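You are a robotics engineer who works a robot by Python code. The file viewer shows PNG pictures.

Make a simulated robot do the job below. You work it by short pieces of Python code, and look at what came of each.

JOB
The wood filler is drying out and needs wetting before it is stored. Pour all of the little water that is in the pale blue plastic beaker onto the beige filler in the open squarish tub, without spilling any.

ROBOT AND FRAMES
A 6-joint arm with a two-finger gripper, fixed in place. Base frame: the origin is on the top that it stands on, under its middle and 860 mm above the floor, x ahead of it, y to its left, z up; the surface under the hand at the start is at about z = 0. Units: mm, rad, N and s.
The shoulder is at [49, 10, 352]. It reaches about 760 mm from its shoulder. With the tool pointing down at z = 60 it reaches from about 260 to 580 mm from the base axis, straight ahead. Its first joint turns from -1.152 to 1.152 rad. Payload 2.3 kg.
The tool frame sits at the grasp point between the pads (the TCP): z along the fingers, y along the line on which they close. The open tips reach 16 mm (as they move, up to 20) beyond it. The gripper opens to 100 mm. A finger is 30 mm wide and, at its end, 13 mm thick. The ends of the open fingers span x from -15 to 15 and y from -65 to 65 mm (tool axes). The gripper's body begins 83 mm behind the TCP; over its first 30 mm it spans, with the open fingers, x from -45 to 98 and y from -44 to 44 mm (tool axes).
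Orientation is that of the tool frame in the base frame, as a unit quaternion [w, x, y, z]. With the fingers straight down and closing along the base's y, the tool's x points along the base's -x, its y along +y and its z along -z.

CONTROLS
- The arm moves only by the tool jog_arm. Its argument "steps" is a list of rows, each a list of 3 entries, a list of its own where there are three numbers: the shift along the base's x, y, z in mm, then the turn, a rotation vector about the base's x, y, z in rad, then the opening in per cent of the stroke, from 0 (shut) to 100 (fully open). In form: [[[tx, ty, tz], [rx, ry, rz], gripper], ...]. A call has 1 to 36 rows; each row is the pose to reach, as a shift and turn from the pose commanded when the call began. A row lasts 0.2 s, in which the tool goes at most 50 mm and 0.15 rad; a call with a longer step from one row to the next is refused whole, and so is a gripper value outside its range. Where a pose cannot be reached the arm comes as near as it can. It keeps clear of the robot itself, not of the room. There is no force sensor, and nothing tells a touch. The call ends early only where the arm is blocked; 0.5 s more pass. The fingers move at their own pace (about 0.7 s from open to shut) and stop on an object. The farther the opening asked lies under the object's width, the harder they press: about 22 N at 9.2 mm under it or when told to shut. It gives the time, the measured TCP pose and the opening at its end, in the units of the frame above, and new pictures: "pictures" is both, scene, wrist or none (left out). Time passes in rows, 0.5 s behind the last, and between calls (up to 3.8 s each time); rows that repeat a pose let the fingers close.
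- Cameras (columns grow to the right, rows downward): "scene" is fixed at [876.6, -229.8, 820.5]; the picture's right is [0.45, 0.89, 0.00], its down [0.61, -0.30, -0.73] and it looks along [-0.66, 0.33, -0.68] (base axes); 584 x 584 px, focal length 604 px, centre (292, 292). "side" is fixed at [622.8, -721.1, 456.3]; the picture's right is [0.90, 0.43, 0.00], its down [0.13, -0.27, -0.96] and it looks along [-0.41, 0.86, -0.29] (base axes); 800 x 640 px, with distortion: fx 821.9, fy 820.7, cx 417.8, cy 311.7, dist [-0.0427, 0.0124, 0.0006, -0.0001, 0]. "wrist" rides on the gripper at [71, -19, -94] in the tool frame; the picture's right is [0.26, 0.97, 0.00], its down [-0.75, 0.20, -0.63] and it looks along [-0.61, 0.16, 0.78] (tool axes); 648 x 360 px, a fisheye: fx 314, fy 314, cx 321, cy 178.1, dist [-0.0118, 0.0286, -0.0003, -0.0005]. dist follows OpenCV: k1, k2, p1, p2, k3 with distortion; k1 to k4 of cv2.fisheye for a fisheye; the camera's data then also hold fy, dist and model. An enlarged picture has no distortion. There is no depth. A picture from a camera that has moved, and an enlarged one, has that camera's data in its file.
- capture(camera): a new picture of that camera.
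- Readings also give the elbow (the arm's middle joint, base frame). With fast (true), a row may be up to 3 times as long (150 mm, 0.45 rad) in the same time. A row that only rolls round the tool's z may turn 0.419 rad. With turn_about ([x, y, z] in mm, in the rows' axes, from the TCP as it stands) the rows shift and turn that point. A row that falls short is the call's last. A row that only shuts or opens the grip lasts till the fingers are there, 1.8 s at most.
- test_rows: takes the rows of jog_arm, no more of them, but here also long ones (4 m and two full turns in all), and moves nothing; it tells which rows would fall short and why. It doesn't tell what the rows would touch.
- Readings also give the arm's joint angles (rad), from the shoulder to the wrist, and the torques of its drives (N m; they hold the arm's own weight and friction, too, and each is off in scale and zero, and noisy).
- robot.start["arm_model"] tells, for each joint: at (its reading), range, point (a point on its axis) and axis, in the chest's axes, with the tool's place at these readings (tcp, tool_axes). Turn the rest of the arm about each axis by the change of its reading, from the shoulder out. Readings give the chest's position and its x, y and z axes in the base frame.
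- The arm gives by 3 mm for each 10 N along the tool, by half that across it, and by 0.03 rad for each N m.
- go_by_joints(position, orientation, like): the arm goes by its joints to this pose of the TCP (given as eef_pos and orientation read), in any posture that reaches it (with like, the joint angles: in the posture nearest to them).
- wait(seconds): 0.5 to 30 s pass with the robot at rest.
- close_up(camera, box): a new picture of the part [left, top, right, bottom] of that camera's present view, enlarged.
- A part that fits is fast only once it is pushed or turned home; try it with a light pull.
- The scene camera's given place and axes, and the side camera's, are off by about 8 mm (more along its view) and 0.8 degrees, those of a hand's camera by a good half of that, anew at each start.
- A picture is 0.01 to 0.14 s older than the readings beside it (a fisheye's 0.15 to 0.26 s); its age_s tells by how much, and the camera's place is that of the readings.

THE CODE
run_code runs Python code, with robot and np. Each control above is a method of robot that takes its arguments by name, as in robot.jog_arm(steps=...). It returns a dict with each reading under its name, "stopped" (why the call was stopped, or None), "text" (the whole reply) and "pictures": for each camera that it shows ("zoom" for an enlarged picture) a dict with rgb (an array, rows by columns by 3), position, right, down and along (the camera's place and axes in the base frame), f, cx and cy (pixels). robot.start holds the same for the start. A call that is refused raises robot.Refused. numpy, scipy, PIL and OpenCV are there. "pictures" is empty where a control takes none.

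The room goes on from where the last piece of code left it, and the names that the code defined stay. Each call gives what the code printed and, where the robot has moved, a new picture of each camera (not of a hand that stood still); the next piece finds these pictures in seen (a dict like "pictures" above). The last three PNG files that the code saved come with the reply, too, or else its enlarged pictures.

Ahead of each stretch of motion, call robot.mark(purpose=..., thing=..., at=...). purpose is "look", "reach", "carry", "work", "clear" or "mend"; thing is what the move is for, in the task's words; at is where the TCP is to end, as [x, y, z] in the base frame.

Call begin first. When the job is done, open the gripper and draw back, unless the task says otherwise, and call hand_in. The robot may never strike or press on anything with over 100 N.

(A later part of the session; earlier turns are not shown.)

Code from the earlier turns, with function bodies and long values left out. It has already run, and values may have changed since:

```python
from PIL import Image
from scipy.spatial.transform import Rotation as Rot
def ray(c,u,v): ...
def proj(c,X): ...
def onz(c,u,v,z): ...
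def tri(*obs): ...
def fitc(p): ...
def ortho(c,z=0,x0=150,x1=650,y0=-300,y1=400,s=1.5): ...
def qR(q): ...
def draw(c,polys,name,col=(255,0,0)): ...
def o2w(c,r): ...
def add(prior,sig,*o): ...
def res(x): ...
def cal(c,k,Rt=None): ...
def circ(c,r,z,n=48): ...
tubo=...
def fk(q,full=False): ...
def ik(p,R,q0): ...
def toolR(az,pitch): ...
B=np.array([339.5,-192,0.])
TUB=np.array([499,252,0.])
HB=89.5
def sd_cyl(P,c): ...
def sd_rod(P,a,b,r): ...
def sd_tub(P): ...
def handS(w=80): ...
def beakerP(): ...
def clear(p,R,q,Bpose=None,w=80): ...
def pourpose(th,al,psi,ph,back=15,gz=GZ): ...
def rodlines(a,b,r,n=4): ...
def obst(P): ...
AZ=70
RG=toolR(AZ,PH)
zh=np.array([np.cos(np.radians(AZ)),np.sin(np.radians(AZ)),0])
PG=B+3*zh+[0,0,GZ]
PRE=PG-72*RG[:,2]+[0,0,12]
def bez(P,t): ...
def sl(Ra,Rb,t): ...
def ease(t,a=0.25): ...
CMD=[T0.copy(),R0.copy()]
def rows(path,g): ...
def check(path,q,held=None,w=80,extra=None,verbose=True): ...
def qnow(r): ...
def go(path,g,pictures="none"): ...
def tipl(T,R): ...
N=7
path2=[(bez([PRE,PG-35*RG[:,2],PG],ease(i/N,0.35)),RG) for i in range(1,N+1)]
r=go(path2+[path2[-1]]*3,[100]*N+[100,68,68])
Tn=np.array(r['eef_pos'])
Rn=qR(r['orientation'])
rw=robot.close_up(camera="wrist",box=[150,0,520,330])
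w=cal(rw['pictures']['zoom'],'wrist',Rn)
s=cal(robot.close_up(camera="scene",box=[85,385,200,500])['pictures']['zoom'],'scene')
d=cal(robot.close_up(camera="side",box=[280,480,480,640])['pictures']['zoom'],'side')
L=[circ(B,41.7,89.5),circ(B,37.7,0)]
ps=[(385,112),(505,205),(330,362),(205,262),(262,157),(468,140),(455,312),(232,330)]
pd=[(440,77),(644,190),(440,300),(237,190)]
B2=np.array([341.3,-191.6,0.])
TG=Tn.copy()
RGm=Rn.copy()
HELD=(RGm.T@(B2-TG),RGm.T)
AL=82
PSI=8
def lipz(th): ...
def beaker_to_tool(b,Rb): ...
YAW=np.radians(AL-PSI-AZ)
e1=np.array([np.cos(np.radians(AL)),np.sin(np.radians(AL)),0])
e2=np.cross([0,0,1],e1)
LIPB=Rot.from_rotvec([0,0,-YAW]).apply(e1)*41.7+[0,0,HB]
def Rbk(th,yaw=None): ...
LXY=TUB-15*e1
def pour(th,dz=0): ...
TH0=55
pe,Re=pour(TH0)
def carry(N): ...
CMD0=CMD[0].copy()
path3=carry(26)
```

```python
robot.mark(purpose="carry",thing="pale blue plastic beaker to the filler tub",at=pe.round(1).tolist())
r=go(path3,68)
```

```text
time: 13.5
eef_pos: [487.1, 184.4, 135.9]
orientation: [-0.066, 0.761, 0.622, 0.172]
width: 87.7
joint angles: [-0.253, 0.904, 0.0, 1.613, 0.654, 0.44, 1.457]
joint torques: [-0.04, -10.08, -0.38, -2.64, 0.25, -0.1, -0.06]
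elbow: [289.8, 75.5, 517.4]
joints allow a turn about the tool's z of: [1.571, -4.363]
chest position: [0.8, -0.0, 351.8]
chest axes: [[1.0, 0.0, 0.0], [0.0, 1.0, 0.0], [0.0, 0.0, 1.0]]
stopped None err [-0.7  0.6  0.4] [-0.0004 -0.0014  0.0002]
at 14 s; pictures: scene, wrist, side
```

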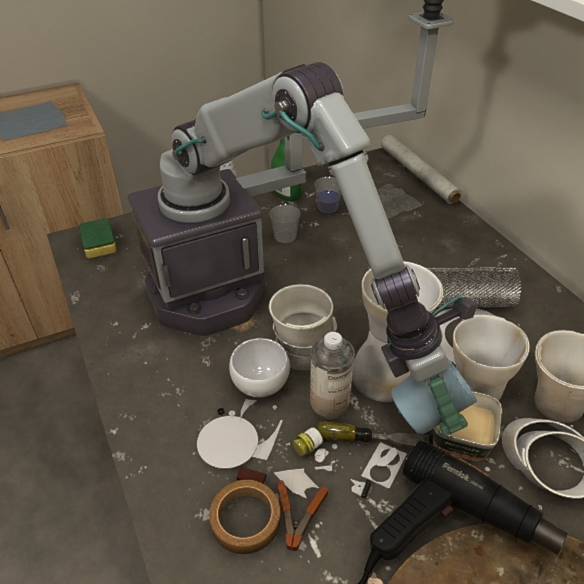

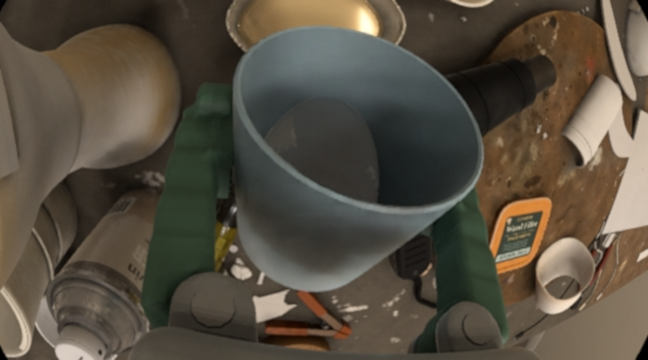

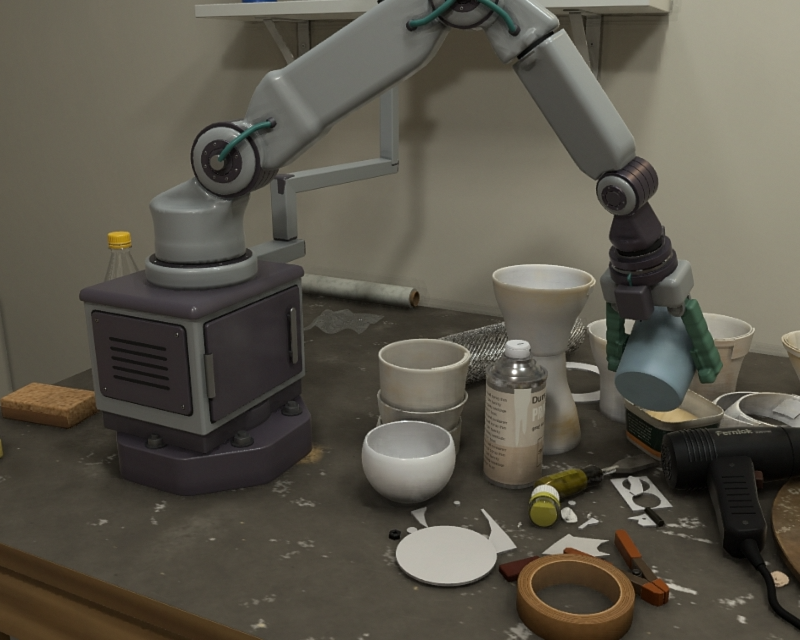

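```python
Tn=np.array(r['eef_pos']);Rn=qR(r['orientation'])
def overlay(Tn,Rn,wb=(180,0,480,240)):
    w=cal(robot.close_up(camera="wrist",box=list(wb))['pictures']['zoom'],'wrist',Rn)
    s=cal(robot.close_up(camera="scene",box=[380,330,520,470])['pictures']['zoom'],'scene')
    d=cal(robot.close_up(camera="side",box=[570,290,780,458])['pictures']['zoom'],'side')
    b=Tn+Rn@HELD[0];Rb=Rn@HELD[1]
    lip=b+Rb@LIPB
    L=[b+circ((0,0),41.7,89.5)@Rb.T,b+circ((0,0),37.7,0)@Rb.T,np.r_[tubo,tubo[:1]],[lip],[lip,[lip[0],lip[1],27]]]
    draw(w,L,'a.png');draw(s,L,'b.png');draw(d,L,'c.png'); print('lip',lip.round(1),'tilt',np.degrees(np.arccos(Rb[2,2])).round(1))
    return w,s,d
w,s,d=overlay(Tn,Rn)
thp=[56,58.5,62,65.5,68.5,71,73,75,76.8,78.6,80.4,82.2,84,86,88,90.5,93.5,97,100.5,104,106.5,108]
path4=[pour(t) for t in thp]
q4=check(path4,qnow(r),held=HELD)
print(robot.test_rows(steps=rows(path4,68))['text'])
```

```text
lip [496.2 237.7 127.9] tilt 55.0
0 [488. 184. 135.] d 1 0.017 [-0.26  0.91  1.6   0.59  0.45  1.52] dq 0.06 e 0.0 [('b-gun', 16), ('h-hour', 32)]
1 [488. 184. 133.] d 2 0.044 [-0.28  0.91  1.58  0.48  0.45  1.64] dq 0.12 e 0.0 [('b-gun', 15), ('h-hour', 32)]
2 [488. 185. 130.] d 3 0.061 [-0.31  0.92  1.54  0.32  0.47  1.8 ] dq 0.16 e 0.0 [('b-gun', 14), ('h-hour', 32)]
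3 [488. 186. 128.] d 3 0.061 [-0.33  0.94  1.51  0.17  0.51  1.95] dq 0.15 e 0.0 [('b-gun', 14), ('h-hour', 32)]
4 [488. 187. 126.] d 2 0.052 [-0.35  0.95  1.47  0.07  0.54  2.06] dq 0.11 e 0.0 [('b-gun', 14), ('h-hour', 32)]
5 [488. 188. 124.] d 2 0.044 [-0.37  0.97  1.44 -0.01  0.58  2.13] dq 0.08 e 0.0 [('b-gun', 14), ('h-hour', 32)]
6 [489. 189. 123.] d 2 0.035 [-0.39  0.98  1.42 -0.07  0.61  2.19] dq 0.06 e 0.0 [('b-gun', 14), ('h-hour', 31)]
7 [489. 190. 121.] d 2 0.035 [-0.4   1.    1.39 -0.12  0.65  2.24] dq 0.05 e 0.0 [('b-gun', 14), ('h-hour', 31)]
8 [489. 191. 120.] d 1 0.031 [-0.41  1.01  1.36 -0.16  0.68  2.28] dq 0.04 e 0.0 [('b-gun', 15), ('h-hour', 30)]
9 [489. 191. 119.] d 1 0.031 [-0.42  1.02  1.33 -0.19  0.71  2.31] dq 0.04 e 0.0 [('b-gun', 15), ('b-tub', 30)]
10 [489. 192. 119.] d 1 0.031 [-0.44  1.04  1.31 -0.23  0.75  2.34] dq 0.04 e 0.0 [('b-gun', 16), ('b-tub', 29)]
11 [489. 193. 118.] d 1 0.031 [-0.45  1.06  1.28 -0.26  0.79  2.37] dq 0.04 e 0.0 [('b-gun', 16), ('b-tub', 28)]
12 [489. 194. 117.] d 1 0.031 [-0.46  1.07  1.24 -0.28  0.83  2.39] dq 0.04 e 0.0 [('b-gun', 17), ('b-tub', 27)]
13 [489. 196. 117.] d 1 0.035 [-0.48  1.09  1.21 -0.31  0.87  2.41] dq 0.04 e 0.0 [('b-gun', 18), ('b-tub', 27)]
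14 [490. 197. 116.] d 1 0.035 [-0.49  1.11  1.17 -0.33  0.92  2.43] dq 0.05 e 0.0 [('b-gun', 18), ('b-tub', 26)]
15 [490. 198. 117.] d 2 0.044 [-0.5   1.14  1.12 -0.36  0.98  2.45] dq 0.06 e 0.0 [('b-gun', 21), ('b-tub', 26)]
16 [490. 200. 119.] d 3 0.052 [-0.52  1.17  1.05 -0.39  1.06  2.47] dq 0.08 e 0.0 [('b-gun', 24), ('b-tub', 25)]
17 [490. 203. 121.] d 3 0.061 [-0.54  1.21  0.96 -0.42  1.15  2.48] dq 0.09 e 0.0 [('b-tub', 25), ('b-gun', 28)]
18 [491. 205. 122.] d 3 0.061 [-0.56  1.26  0.86 -0.45  1.25  2.48] dq 0.10 e 0.0 [('b-tub', 24), ('b-gun', 32)]
19 [491. 208. 124.] d 3 0.061 [-0.58  1.32  0.74 -0.48  1.36  2.47] dq 0.12 e 0.0 [('b-tub', 24), ('h-hour', 32)]
20 [492. 210. 125.] d 2 0.044 [-0.6   1.37  0.63 -0.5   1.44  2.45] dq 0.11 e 0.0 [('b-tub', 24), ('b-pot2', 31)]
21 [492. 211. 126.] d 1 0.026 [-0.6   1.41  0.56 -0.51  1.5   2.44] dq 0.08 e 0.0 [('b-tub', 24), ('h-pot2', 28)]
every row is in reach
at 14 s; pictures: scene, wrist, side, a.png, b.png, c.png
```

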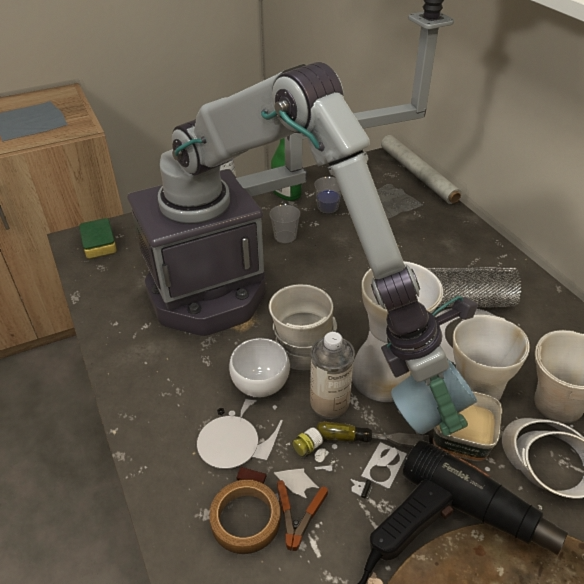

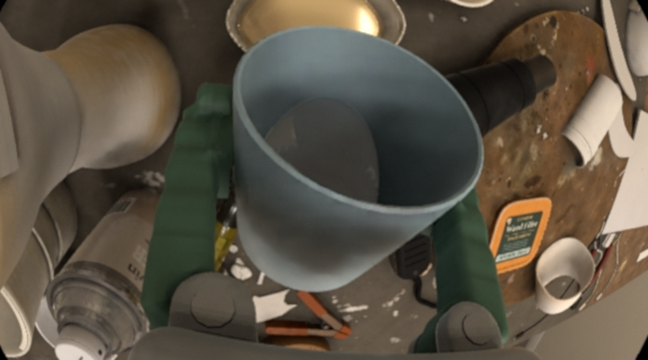

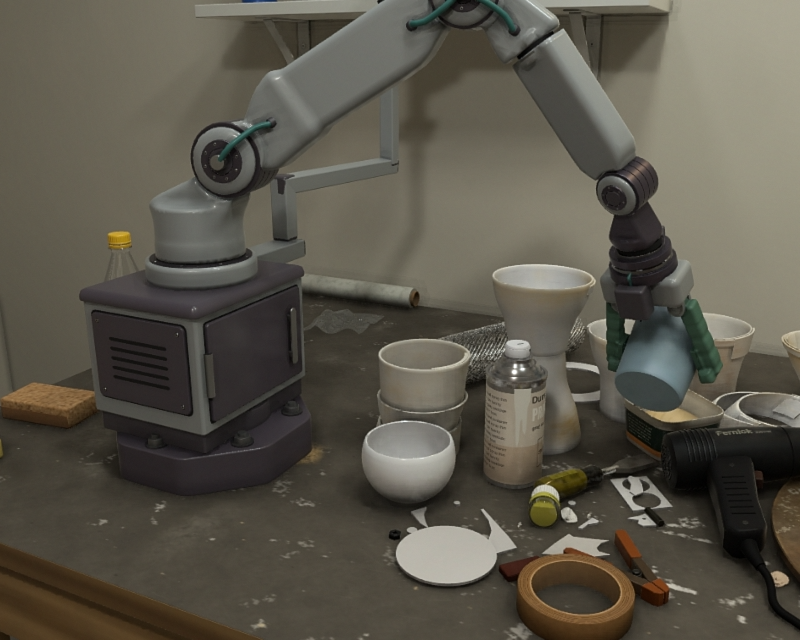

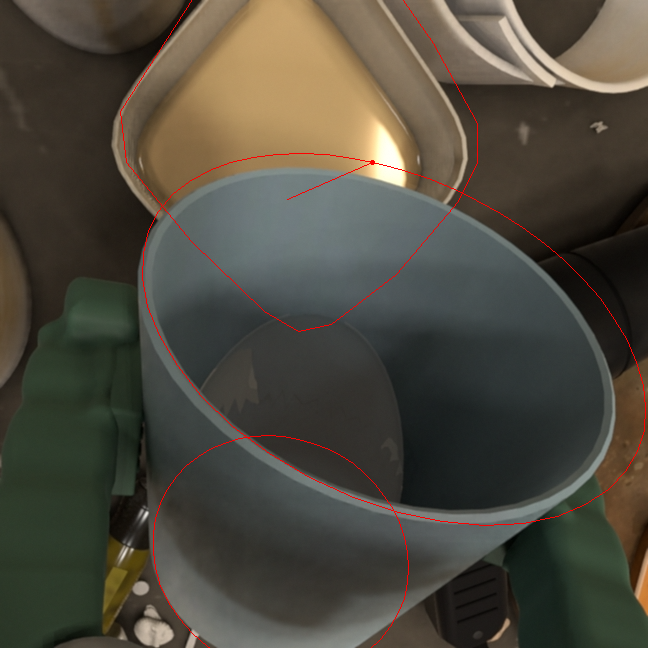

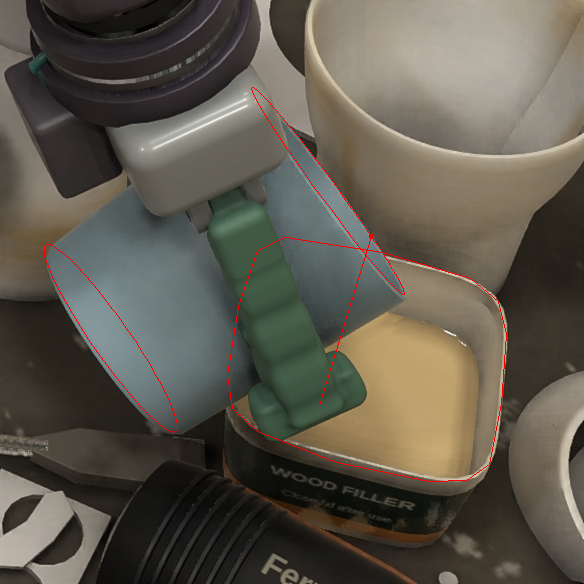

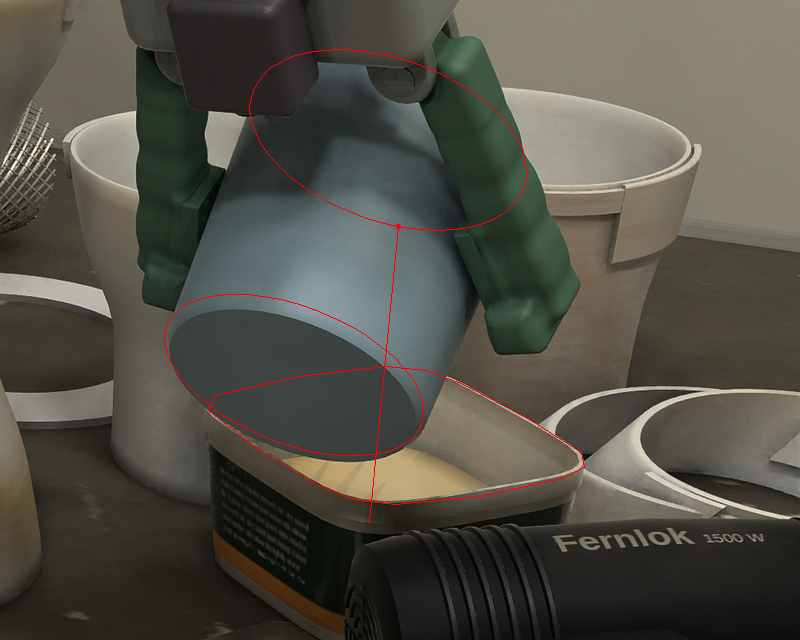

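```python
robot.mark(purpose="work",thing="pour the water from the beaker onto the filler",at=path4[-1][0].round(1).tolist())
r=go(path4,68,pictures="both")
for k,v in r['pictures'].items(): Image.fromarray(v['rgb']).save(f'p_{k}.png')
```

```text
time: 18.4
eef_pos: [490.2, 211.4, 126.3]
orientation: [0.24, 0.721, 0.628, -0.168]
width: 87.7
joint angles: [-0.604, 1.408, 0.0, 0.571, -0.518, 1.487, 2.442]
joint torques: [0.02, -11.37, -0.38, -3.1, -0.49, 0.44, -0.05]
elbow: [283.9, 196.4, 373.5]
joints allow a turn about the tool's z of: [0.524, -5.411]
chest position: [0.8, -0.0, 351.8]
chest axes: [[1.0, 0.0, 0.0], [0.0, 1.0, 0.0], [0.0, 0.0, 1.0]]
stopped None err [-1.5 -0.1  0.3] [-0.0023 -0.003   0.0009]
at 18 s; pictures: scene, wrist, side, p_scene.png, p_wrist.png
```

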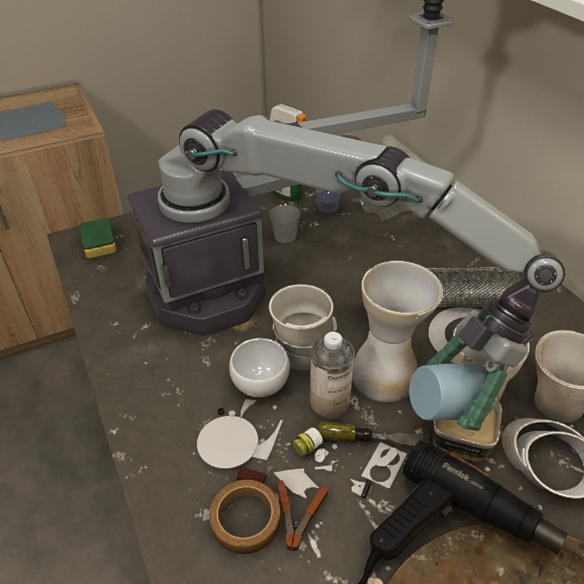

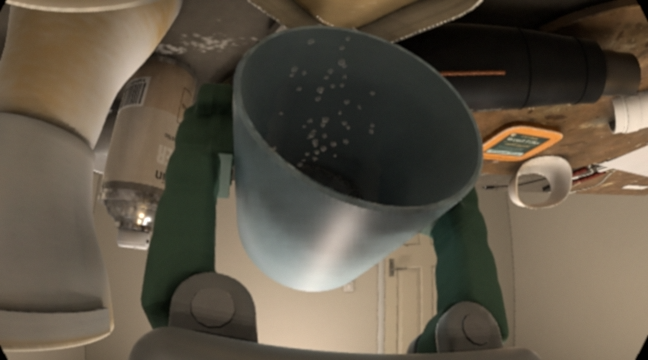

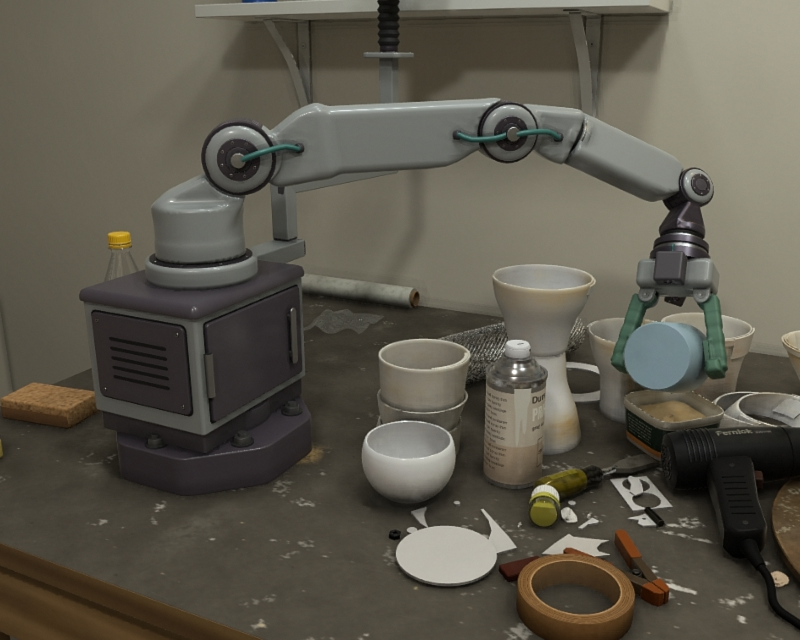

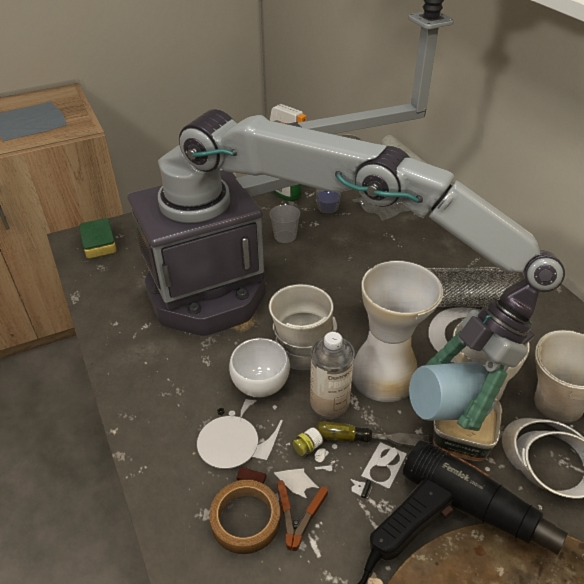

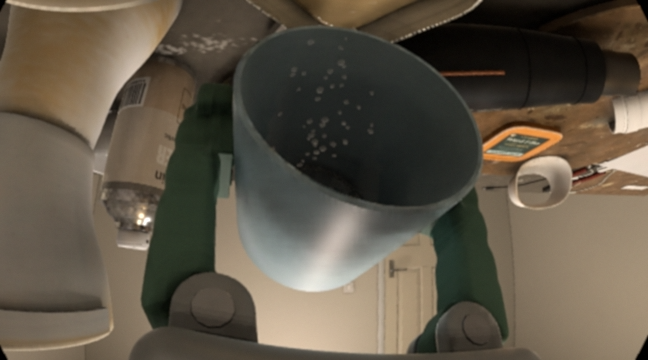

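```python
a=robot.close_up(camera="wrist",box=[200,0,500,230])
b=robot.close_up(camera="side",box=[600,330,760,458])
c=robot.close_up(camera="scene",box=[405,360,535,490])
print(c['text'])
```

```text
4.49 times; it has an f, cx and cy of its own
at 19 s; pictures: 036_zoom.png, 037_zoom.png, 038_zoom.png
```

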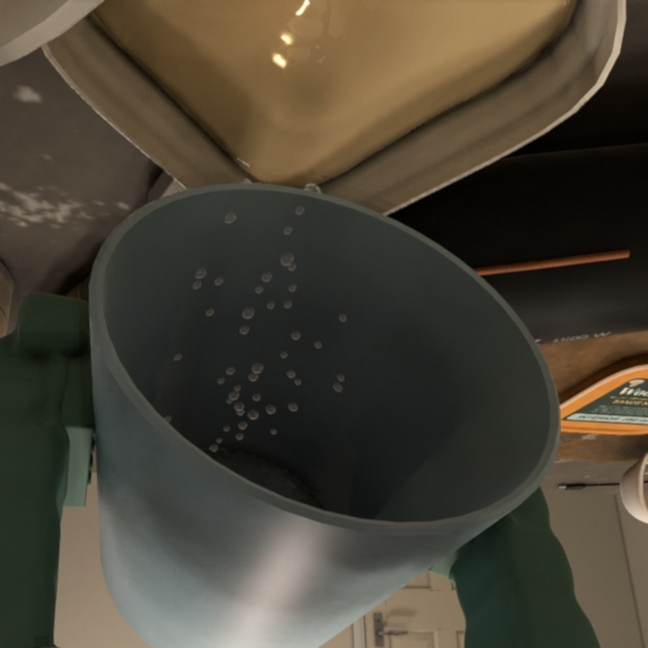

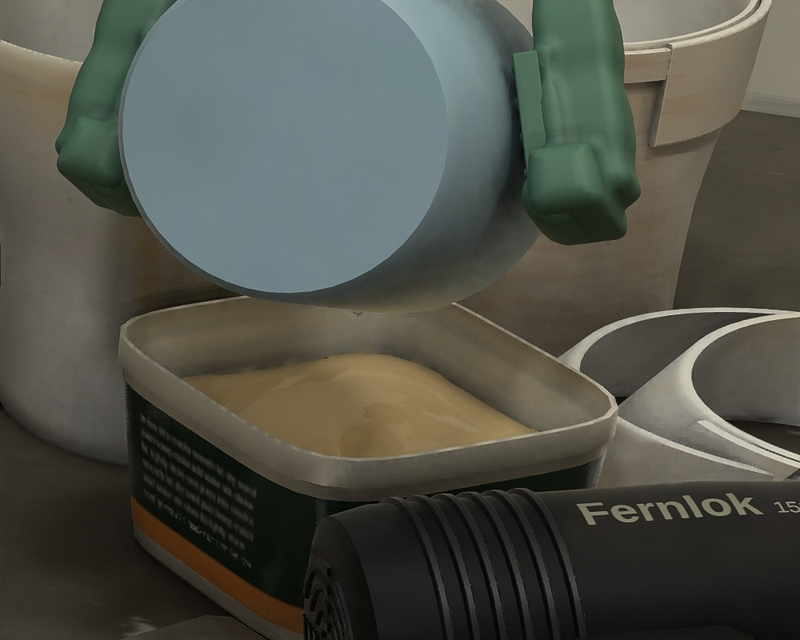

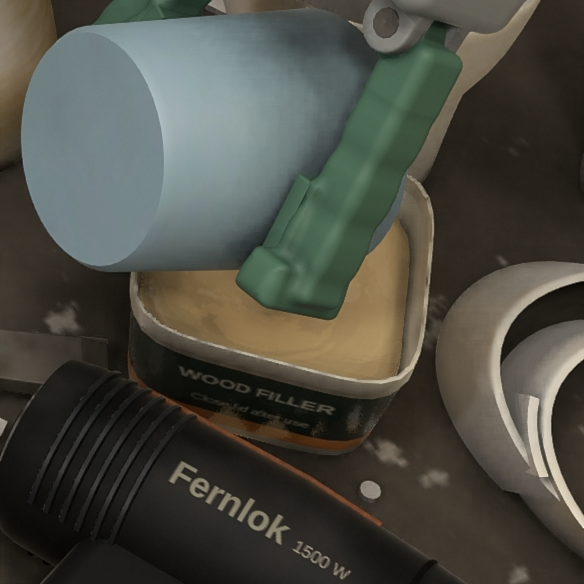

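```python
r=robot.wait(seconds=1.5)
a=robot.close_up(camera="wrist",box=[200,0,500,230])
# dense way back: right the beaker about the lip, then carry it home
dense=[pour(t,dz=12*np.clip((108-t)/30,0,1)) for t in np.linspace(108,TH0,120)]
pe2=dense[-1][0]
for u in np.linspace(1,0,400)[1:]:
    p=bez([PG,PG+[0,0,150],(470,-130,170),(490,70,175),pe2],u)
    k=np.clip((u-0.35)/0.65,0,1); th=TH0*(k*k*(2-k)); ky=np.clip((u-0.1)/0.6,0,1)
    Rb=Rbk(th,YAW*ky*ky*(3-2*ky)); R=Rb@HELD[1].T
    dense.append((p,R))
Pd=np.array([p for p,R in dense])
from scipy.ndimage import gaussian_filter1d
Ps=gaussian_filter1d(Pd,9,axis=0,mode='nearest'); wgt=np.exp(-((np.arange(len(Pd))-120)/30.)**2)[:,None]
Pd=Pd*(1-wgt)+Ps*wgt
dense=[(p,R) for p,(_,R) in zip(Pd,dense)]
q=qnow(r);Qd=[]
for p,R in dense: q,e=ik(p,R,q);Qd.append(q)
Qd=np.array(Qd)
cost=[0]
for i in range(1,len(dense)):
    dp=np.linalg.norm(Pd[i]-Pd[i-1]);dr=Rot.from_matrix(dense[i][1]@dense[i-1][1].T).magnitude();dq=np.abs(Qd[i]-Qd[i-1]).max()
    cost.append(np.linalg.norm([dp/32,dr/0.14,dq/0.25]))
cs=np.cumsum(cost);print(cs[-1])
def prof(t,a=0.1,b=0.25):
    v=1/(1-a/2-b/2)
    return v*t*t/(2*a) if t<a else (1-v*(1-t)**2/(2*b) if t>1-b else v*(t-a/2))
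path5=[]
for i in range(1,37):
    f=np.interp(prof(i/36)*cs[-1],cs,np.arange(len(cs)));j=min(int(f),len(cs)-2);t=f-j
    path5.append((Pd[j]*(1-t)+Pd[j+1]*t,sl(dense[j][1],dense[j+1][1],t)))
q5=check(path5,qnow(r),held=HELD)
print(robot.test_rows(steps=rows(path5,68))['text'])
```

```text
29.01862031566556
0 [492. 211. 126.] d 0 0.009 [-0.6   1.4   0.58 -0.51  1.48  2.44] dq 0.01 e 0.0 [('b-tub', 24), ('h-pot2', 30)]
1 [491. 210. 126.] d 1 0.030 [-0.59  1.35  0.67 -0.49  1.41  2.46] dq 0.09 e 0.0 [('b-tub', 25), ('b-pot2', 31)]
2 [491. 207. 125.] d 3 0.059 [-0.57  1.29  0.8  -0.47  1.31  2.47] dq 0.13 e 0.0 [('b-tub', 26), ('h-hour', 32)]
3 [490. 203. 125.] d 4 0.092 [-0.54  1.2   0.96 -0.42  1.16  2.47] dq 0.16 e 0.0 [('b-tub', 29), ('b-gun', 32)]
4 [490. 199. 125.] d 4 0.105 [-0.51  1.13  1.11 -0.36  1.    2.45] dq 0.15 e 0.0 [('b-gun', 28), ('h-hour', 31)]
5 [489. 195. 126.] d 4 0.109 [-0.47  1.06  1.23 -0.29  0.86  2.39] dq 0.14 e 0.0 [('b-gun', 26), ('h-hour', 32)]
6 [489. 191. 131.] d 6 0.113 [-0.42  0.99  1.34 -0.18  0.73  2.3 ] dq 0.13 e 0.0 [('b-gun', 26), ('h-hour', 32)]
7 [488. 189. 135.] d 5 0.109 [-0.38  0.95  1.43 -0.04  0.62  2.16] dq 0.14 e 0.0 [('b-gun', 25), ('h-hour', 32)]
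8 [488. 187. 139.] d 4 0.097 [-0.34  0.92  1.5   0.13  0.55  1.99] dq 0.17 e 0.0 [('b-gun', 25), ('h-hour', 32)]
9 [488. 185. 143.] d 4 0.085 [-0.3   0.89  1.55  0.31  0.5   1.81] dq 0.19 e 0.0 [('b-gun', 26), ('h-hour', 32)]
10 [488. 183. 146.] d 4 0.076 [-0.27  0.88  1.59  0.51  0.47  1.61] dq 0.20 e 0.0 [('b-gun', 26), ('h-hour', 32)]
11 [488. 174. 149.] d 9 0.066 [-0.22  0.87  1.63  0.69  0.47  1.41] dq 0.20 e 0.0 [('b-gun', 28), ('h-hour', 34)]
12 [488. 159. 153.] d 16 0.056 [-0.17  0.85  1.67  0.84  0.5   1.22] dq 0.18 e 0.0 [('b-gun', 31), ('h-hour', 39)]
13 [487. 141. 156.] d 18 0.059 [-0.11  0.85  1.7   0.97  0.53  1.05] dq 0.17 e 0.0 [('b-gun', 37), ('h-hour', 46)]
14 [486. 122. 158.] d 19 0.065 [-0.04  0.85  1.73  1.07  0.59  0.9 ] dq 0.15 e 0.0 [('b-gun', 46), ('h-spray', 49)]
15 [485. 102. 161.] d 21 0.072 [0.04 0.86 1.74 1.15 0.67 0.77] dq 0.13 e 0.0 [('h-spray', 44), ('b-gun', 57)]
16 [482.  80. 163.] d 22 0.077 [0.12 0.87 1.75 1.2  0.75 0.67] dq 0.10 e 0.0 [('h-spray', 40), ('b-spray', 61)]
17 [479.  57. 165.] d 23 0.078 [0.2  0.9  1.74 1.22 0.85 0.59] dq 0.09 e 0.0 [('h-spray', 39), ('b-spray', 62)]
18 [474.  35. 167.] d 23 0.077 [0.27 0.93 1.73 1.22 0.94 0.54] dq 0.10 e 0.0 [('h-spray', 42), ('b-spray', 65)]
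19 [469.  13. 169.] d 23 0.076 [0.35 0.97 1.7  1.22 1.04 0.5 ] dq 0.10 e 0.0 [('h-spray', 49), ('b-spray', 72)]
20 [463. -10. 170.] d 23 0.075 [0.42 1.01 1.67 1.2  1.13 0.47] dq 0.09 e 0.0 [('h-spray', 60), ('b-spray', 81)]
21 [456. -32. 170.] d 24 0.073 [0.49 1.05 1.63 1.18 1.22 0.45] dq 0.09 e 0.0 [('h-spray', 74), ('b-tape', 93)]
22 [447. -55. 171.] d 24 0.070 [0.56 1.1  1.58 1.16 1.31 0.44] dq 0.09 e 0.0 [('b-tape', 89), ('h-spray', 90)]
23 [436. -78. 170.] d 26 0.064 [0.62 1.15 1.53 1.13 1.39 0.43] dq 0.08 e 0.0 [('b-tape', 88), ('h-spray', 108)]
24 [ 423. -102.  168.] d 27 0.054 [0.69 1.19 1.49 1.1  1.46 0.42] dq 0.07 e 0.0 [('b-tape', 87), ('b-bowl', 117)]
25 [ 407. -126.  163.] d 29 0.036 [0.75 1.23 1.45 1.07 1.52 0.41] dq 0.07 e 0.0 [('b-tape', 84), ('b-table', 114)]
26 [ 390. -148.  155.] d 30 0.013 [0.82 1.26 1.43 1.02 1.54 0.4 ] dq 0.06 e 0.0 [('b-tape', 75), ('b-table', 105)]
27 [ 372. -166.  142.] d 28 0.011 [0.87 1.3  1.4  0.98 1.55 0.38] dq 0.06 e 0.0 [('b-tape', 67), ('b-table', 92)]
28 [ 358. -178.  124.] d 25 0.007 [0.91 1.36 1.36 0.95 1.55 0.36] dq 0.05 e 0.0 [('b-tape', 63), ('b-table', 74)]
29 [ 349. -184.  106.] d 21 0.002 [0.94 1.41 1.31 0.93 1.55 0.34] dq 0.06 e 0.0 [('b-table', 56), ('b-tape', 61)]
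30 [ 344. -187.   89.] d 18 0.000 [0.95 1.47 1.27 0.92 1.55 0.34] dq 0.05 e 0.0 [('b-table', 39), ('b-tape', 62)]
31 [ 342. -188.   75.] d 14 0.000 [0.95 1.51 1.22 0.92 1.55 0.33] dq 0.05 e 0.0 [('b-table', 25), ('h-table', 55)]
32 [ 341. -189.   64.] d 11 0.000 [0.96 1.55 1.18 0.92 1.55 0.34] dq 0.04 e 0.0 [('b-table', 14), ('h-table', 44)]
33 [ 341. -189.   56.] d 8 0.000 [0.96 1.58 1.15 0.91 1.56 0.34] dq 0.03 e 0.0 [('b-table', 6), ('h-table', 37)]
34 [ 341. -189.   52.] d 5 0.000 [0.96 1.6  1.13 0.91 1.56 0.34] dq 0.02 e 0.0 [('b-table', 2), ('h-table', 32)]
35 [ 341. -189.   50.] d 2 0.000 [0.96 1.6  1.12 0.91 1.56 0.34] dq 0.01 e 0.0 [('b-table', 0), ('h-table', 31)]
every row is in reach
at 20 s; pictures: scene, wrist, side, 040_zoom.png
```

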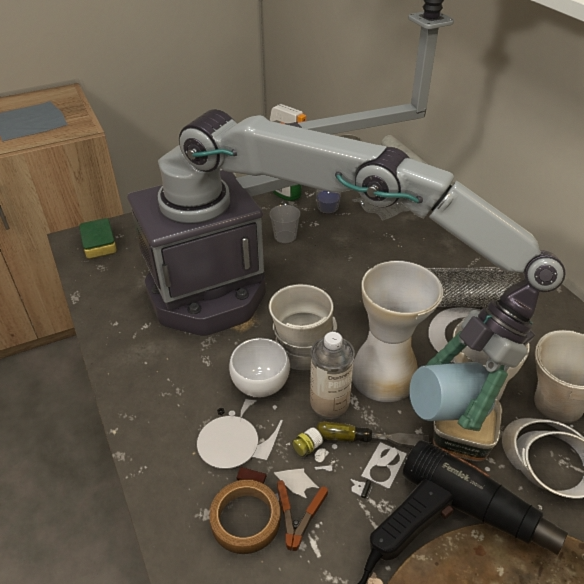

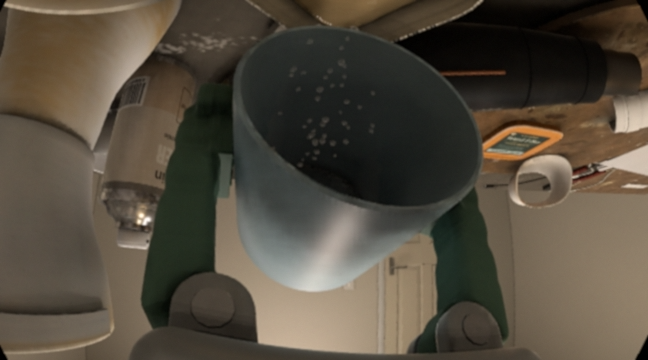

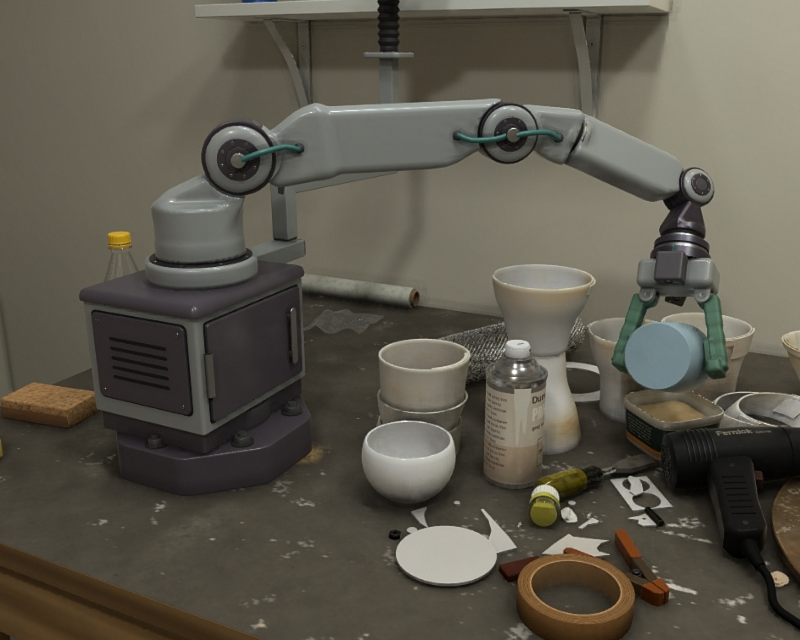

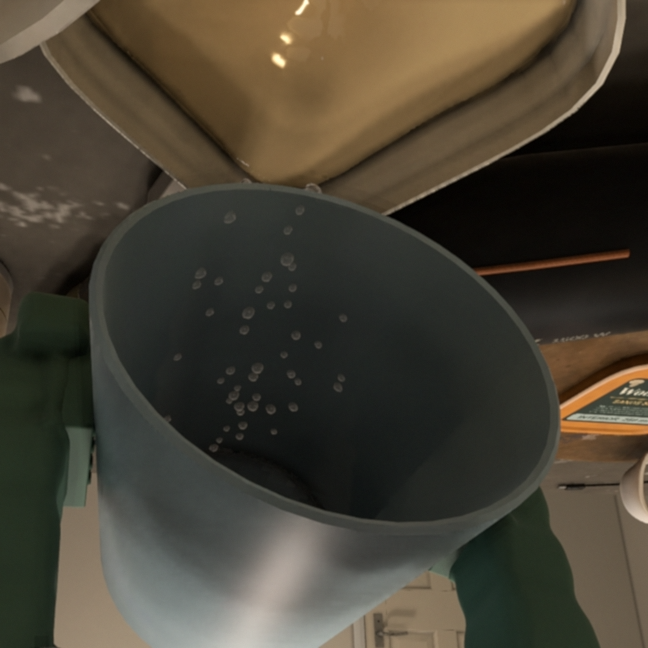

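```python
robot.mark(purpose="carry",thing="empty beaker back to its place",at=PG.round(1).tolist())
r=go(path5,68)
Tn=np.array(r['eef_pos']);Rn=qR(r['orientation'])
s=cal(robot.close_up(camera="scene",box=[85,385,200,500])['pictures']['zoom'],'scene')
d=cal(robot.close_up(camera="side",box=[280,480,480,640])['pictures']['zoom'],'side')
L=[circ(B2,41.7,89.5),circ(B2,37.7,0)]
draw(s,L,'b.png');draw(d,L,'c.png')
```

```text
time: 27.5
eef_pos: [339.1, -189.0, 49.9]
orientation: [-0.35, 0.649, 0.456, 0.499]
width: 87.7
joint angles: [0.958, 1.6, 0.0, 1.122, 0.911, 1.559, 0.339]
joint torques: [0.1, -9.84, -0.31, -0.99, 0.43, 0.96, -0.04]
elbow: [198.2, -282.2, 316.3]
joints allow a turn about the tool's z of: [2.618, -3.316]
chest position: [0.8, -0.0, 351.8]
chest axes: [[1.0, 0.0, 0.0], [0.0, 1.0, 0.0], [0.0, 0.0, 1.0]]
stopped None err [-1.4  0.2 -0.1] [ 0.0006 -0.003   0.0015]
at 28 s; pictures: scene, wrist, side, b.png, c.png
```

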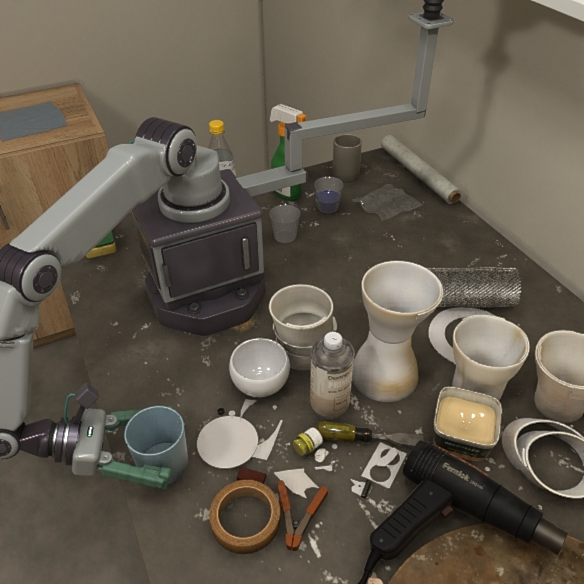

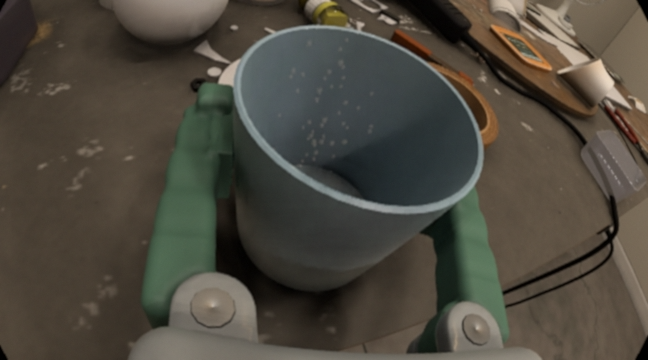

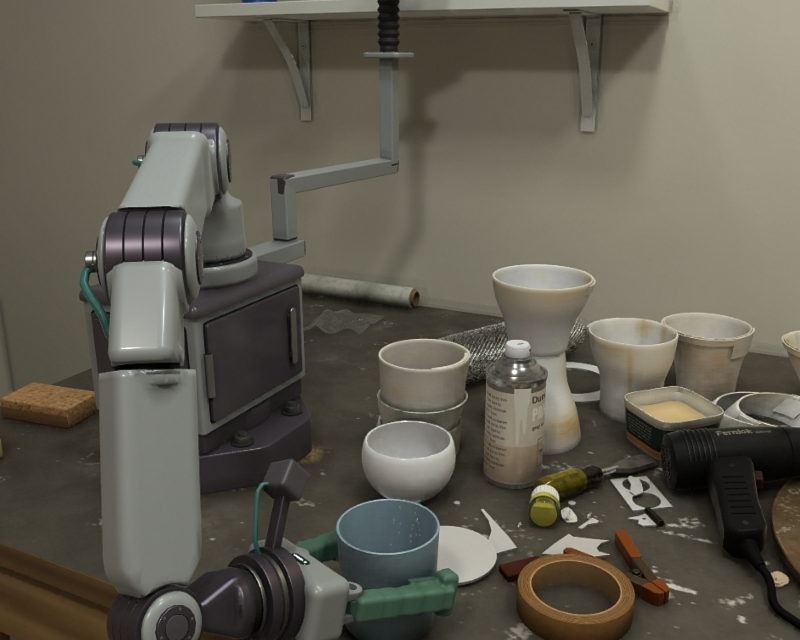

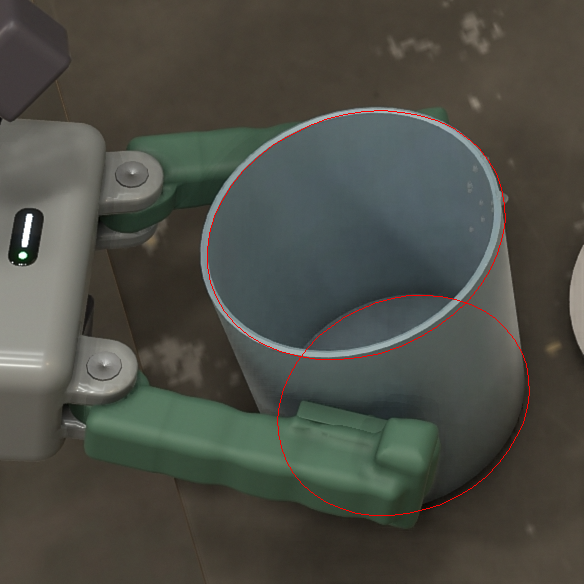

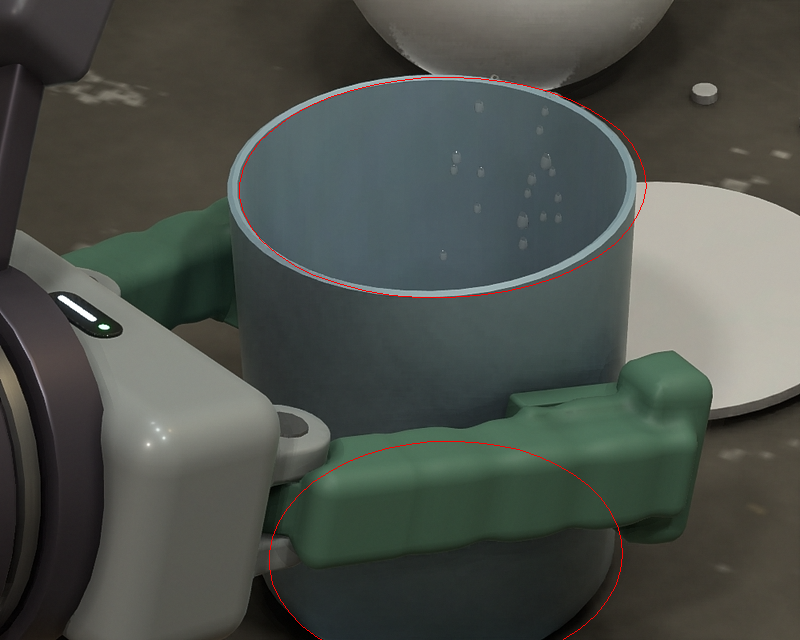

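```python
P_=CMD[0].copy();R_=CMD[1].copy()
END=PRE-4*zh+[0,0,105]
N=11
path6=[(P_,R_)]*2+[(bez([P_,P_-60*R_[:,2],PRE-10*zh+[0,0,15],END],ease(i/N,0.3)),R_) for i in range(1,N+1)]
check(path6,qnow(r),w=100,extra=(340,-193,42,90))
robot.mark(purpose="clear",thing="pale blue plastic beaker",at=END.round(1).tolist())
r=go(path6,100)
a=robot.close_up(camera="scene",box=[100,380,220,500])
b=robot.close_up(camera="scene",box=[405,360,535,490])
c=robot.close_up(camera="side",box=[590,350,760,486])
```

```text
0 [ 341. -189.   50.] d 0 0.000 [0.96 1.6  1.12 0.91 1.56 0.34] dq 0.00 e 0.0 [('h-beaker', -5), ('h-table', 31)]
1 [ 341. -189.   50.] d 0 0.000 [0.96 1.6  1.12 0.91 1.56 0.34] dq 0.00 e 0.0 [('h-beaker', -5), ('h-table', 31)]
2 [ 339. -192.   51.] d 4 0.000 [0.96 1.6  1.11 0.91 1.56 0.35] dq 0.01 e 0.0 [('h-beaker', -4), ('h-table', 33)]
3 [ 336. -201.   54.] d 10 0.000 [0.98 1.6  1.09 0.89 1.59 0.36] dq 0.03 e 0.0 [('h-beaker', -2), ('h-table', 38)]
4 [ 331. -215.   60.] d 16 0.000 [1.   1.6  1.05 0.87 1.62 0.39] dq 0.04 e 0.0 [('h-beaker', 2), ('h-table', 44)]
5 [ 326. -230.   70.] d 18 0.000 [1.03 1.59 1.01 0.85 1.66 0.42] dq 0.04 e 0.0 [('h-beaker', 8), ('h-table', 53)]
6 [ 322. -242.   82.] d 18 0.000 [1.05 1.57 0.99 0.84 1.7  0.44] dq 0.03 e 0.0 [('h-beaker', 15), ('h-table', 66)]
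7 [ 318. -250.   98.] d 19 0.000 [1.06 1.53 1.   0.83 1.72 0.45] dq 0.04 e 0.0 [('h-beaker', 22), ('h-table', 82)]
8 [ 316. -256.  119.] d 21 0.000 [1.07 1.47 1.04 0.82 1.74 0.47] dq 0.06 e 0.0 [('h-beaker', 34), ('h-table', 103)]
9 [ 315. -259.  143.] d 25 0.000 [1.08 1.4  1.1  0.82 1.75 0.48] dq 0.07 e 0.0 [('h-beaker', 52), ('h-table', 127)]
10 [ 315. -259.  165.] d 22 0.000 [1.08 1.33 1.15 0.82 1.76 0.49] dq 0.07 e 0.0 [('h-beaker', 71), ('h-table', 150)]
11 [ 315. -259.  180.] d 15 0.000 [1.08 1.29 1.18 0.83 1.77 0.49] dq 0.04 e 0.0 [('h-beaker', 84), ('h-table', 164)]
12 [ 315. -258.  186.] d 5 0.000 [1.07 1.27 1.19 0.83 1.77 0.5 ] dq 0.02 e 0.0 [('h-beaker', 88), ('h-table', 170)]
time: 30.8
eef_pos: [315.1, -259.4, 184.5]
orientation: [-0.348, 0.65, 0.454, 0.499]
width: 100.0
joint angles: [1.077, 1.278, 0.0, 1.19, 0.829, 1.77, 0.496]
joint torques: [-0.01, -9.85, -0.37, -1.68, 0.52, 0.9, -0.04]
elbow: [162.6, -303.1, 411.1]
joints allow a turn about the tool's z of: [2.443, -3.491]
chest position: [0.8, -0.0, 351.8]
chest axes: [[1.0, 0.0, 0.0], [0.0, 1.0, 0.0], [0.0, 0.0, 1.0]]
stopped None err [-0.3 -1.1 -1.1] [-0.0007 -0.0024 -0.004 ]
at 31 s; pictures: scene, wrist, side, 048_zoom.png, 049_zoom.png, 050_zoom.png
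```

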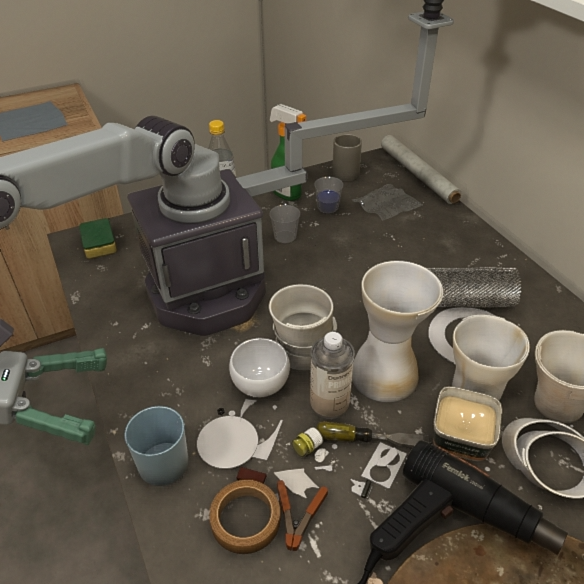

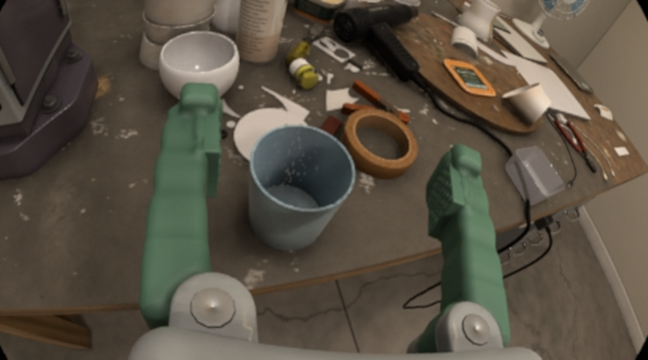

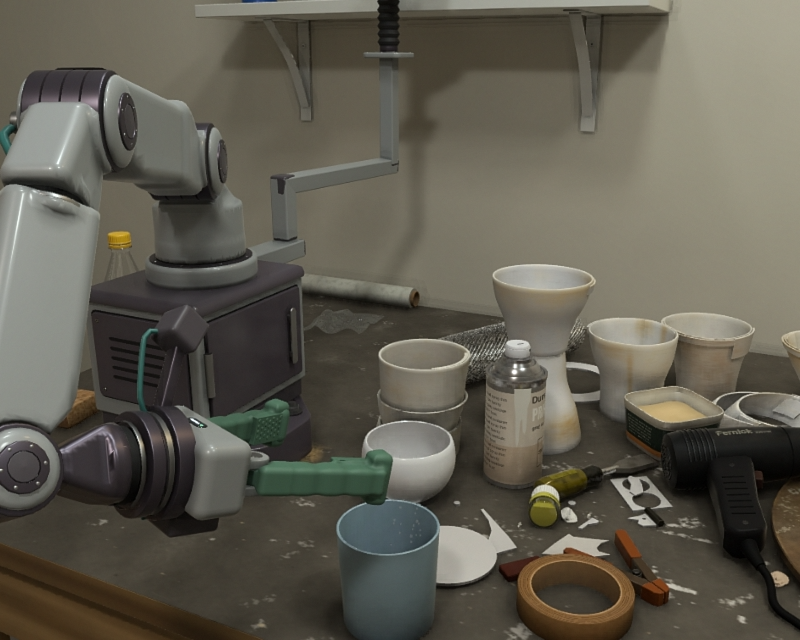

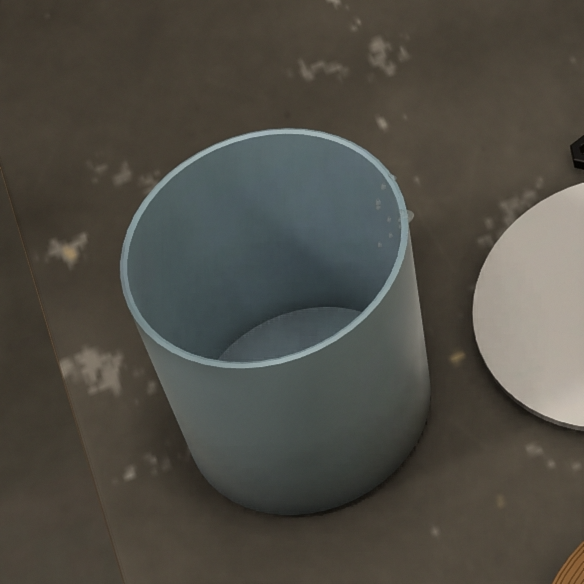

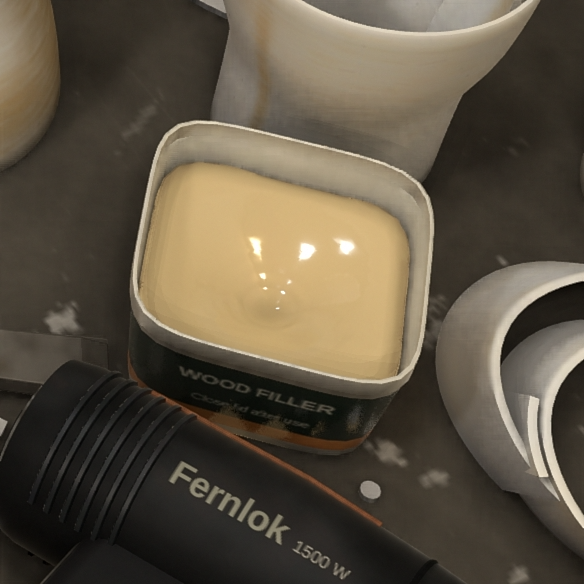

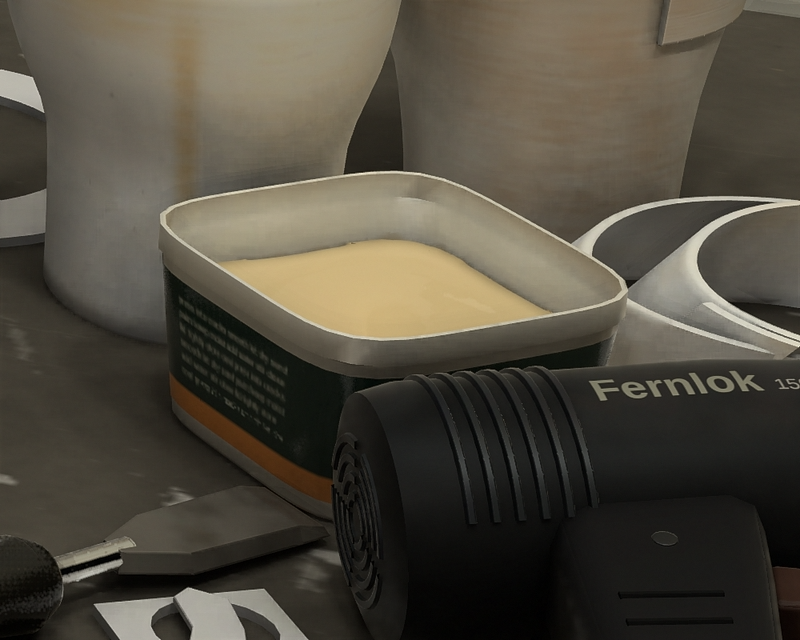

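Request:
hand_in()

```text
Handed in.
```

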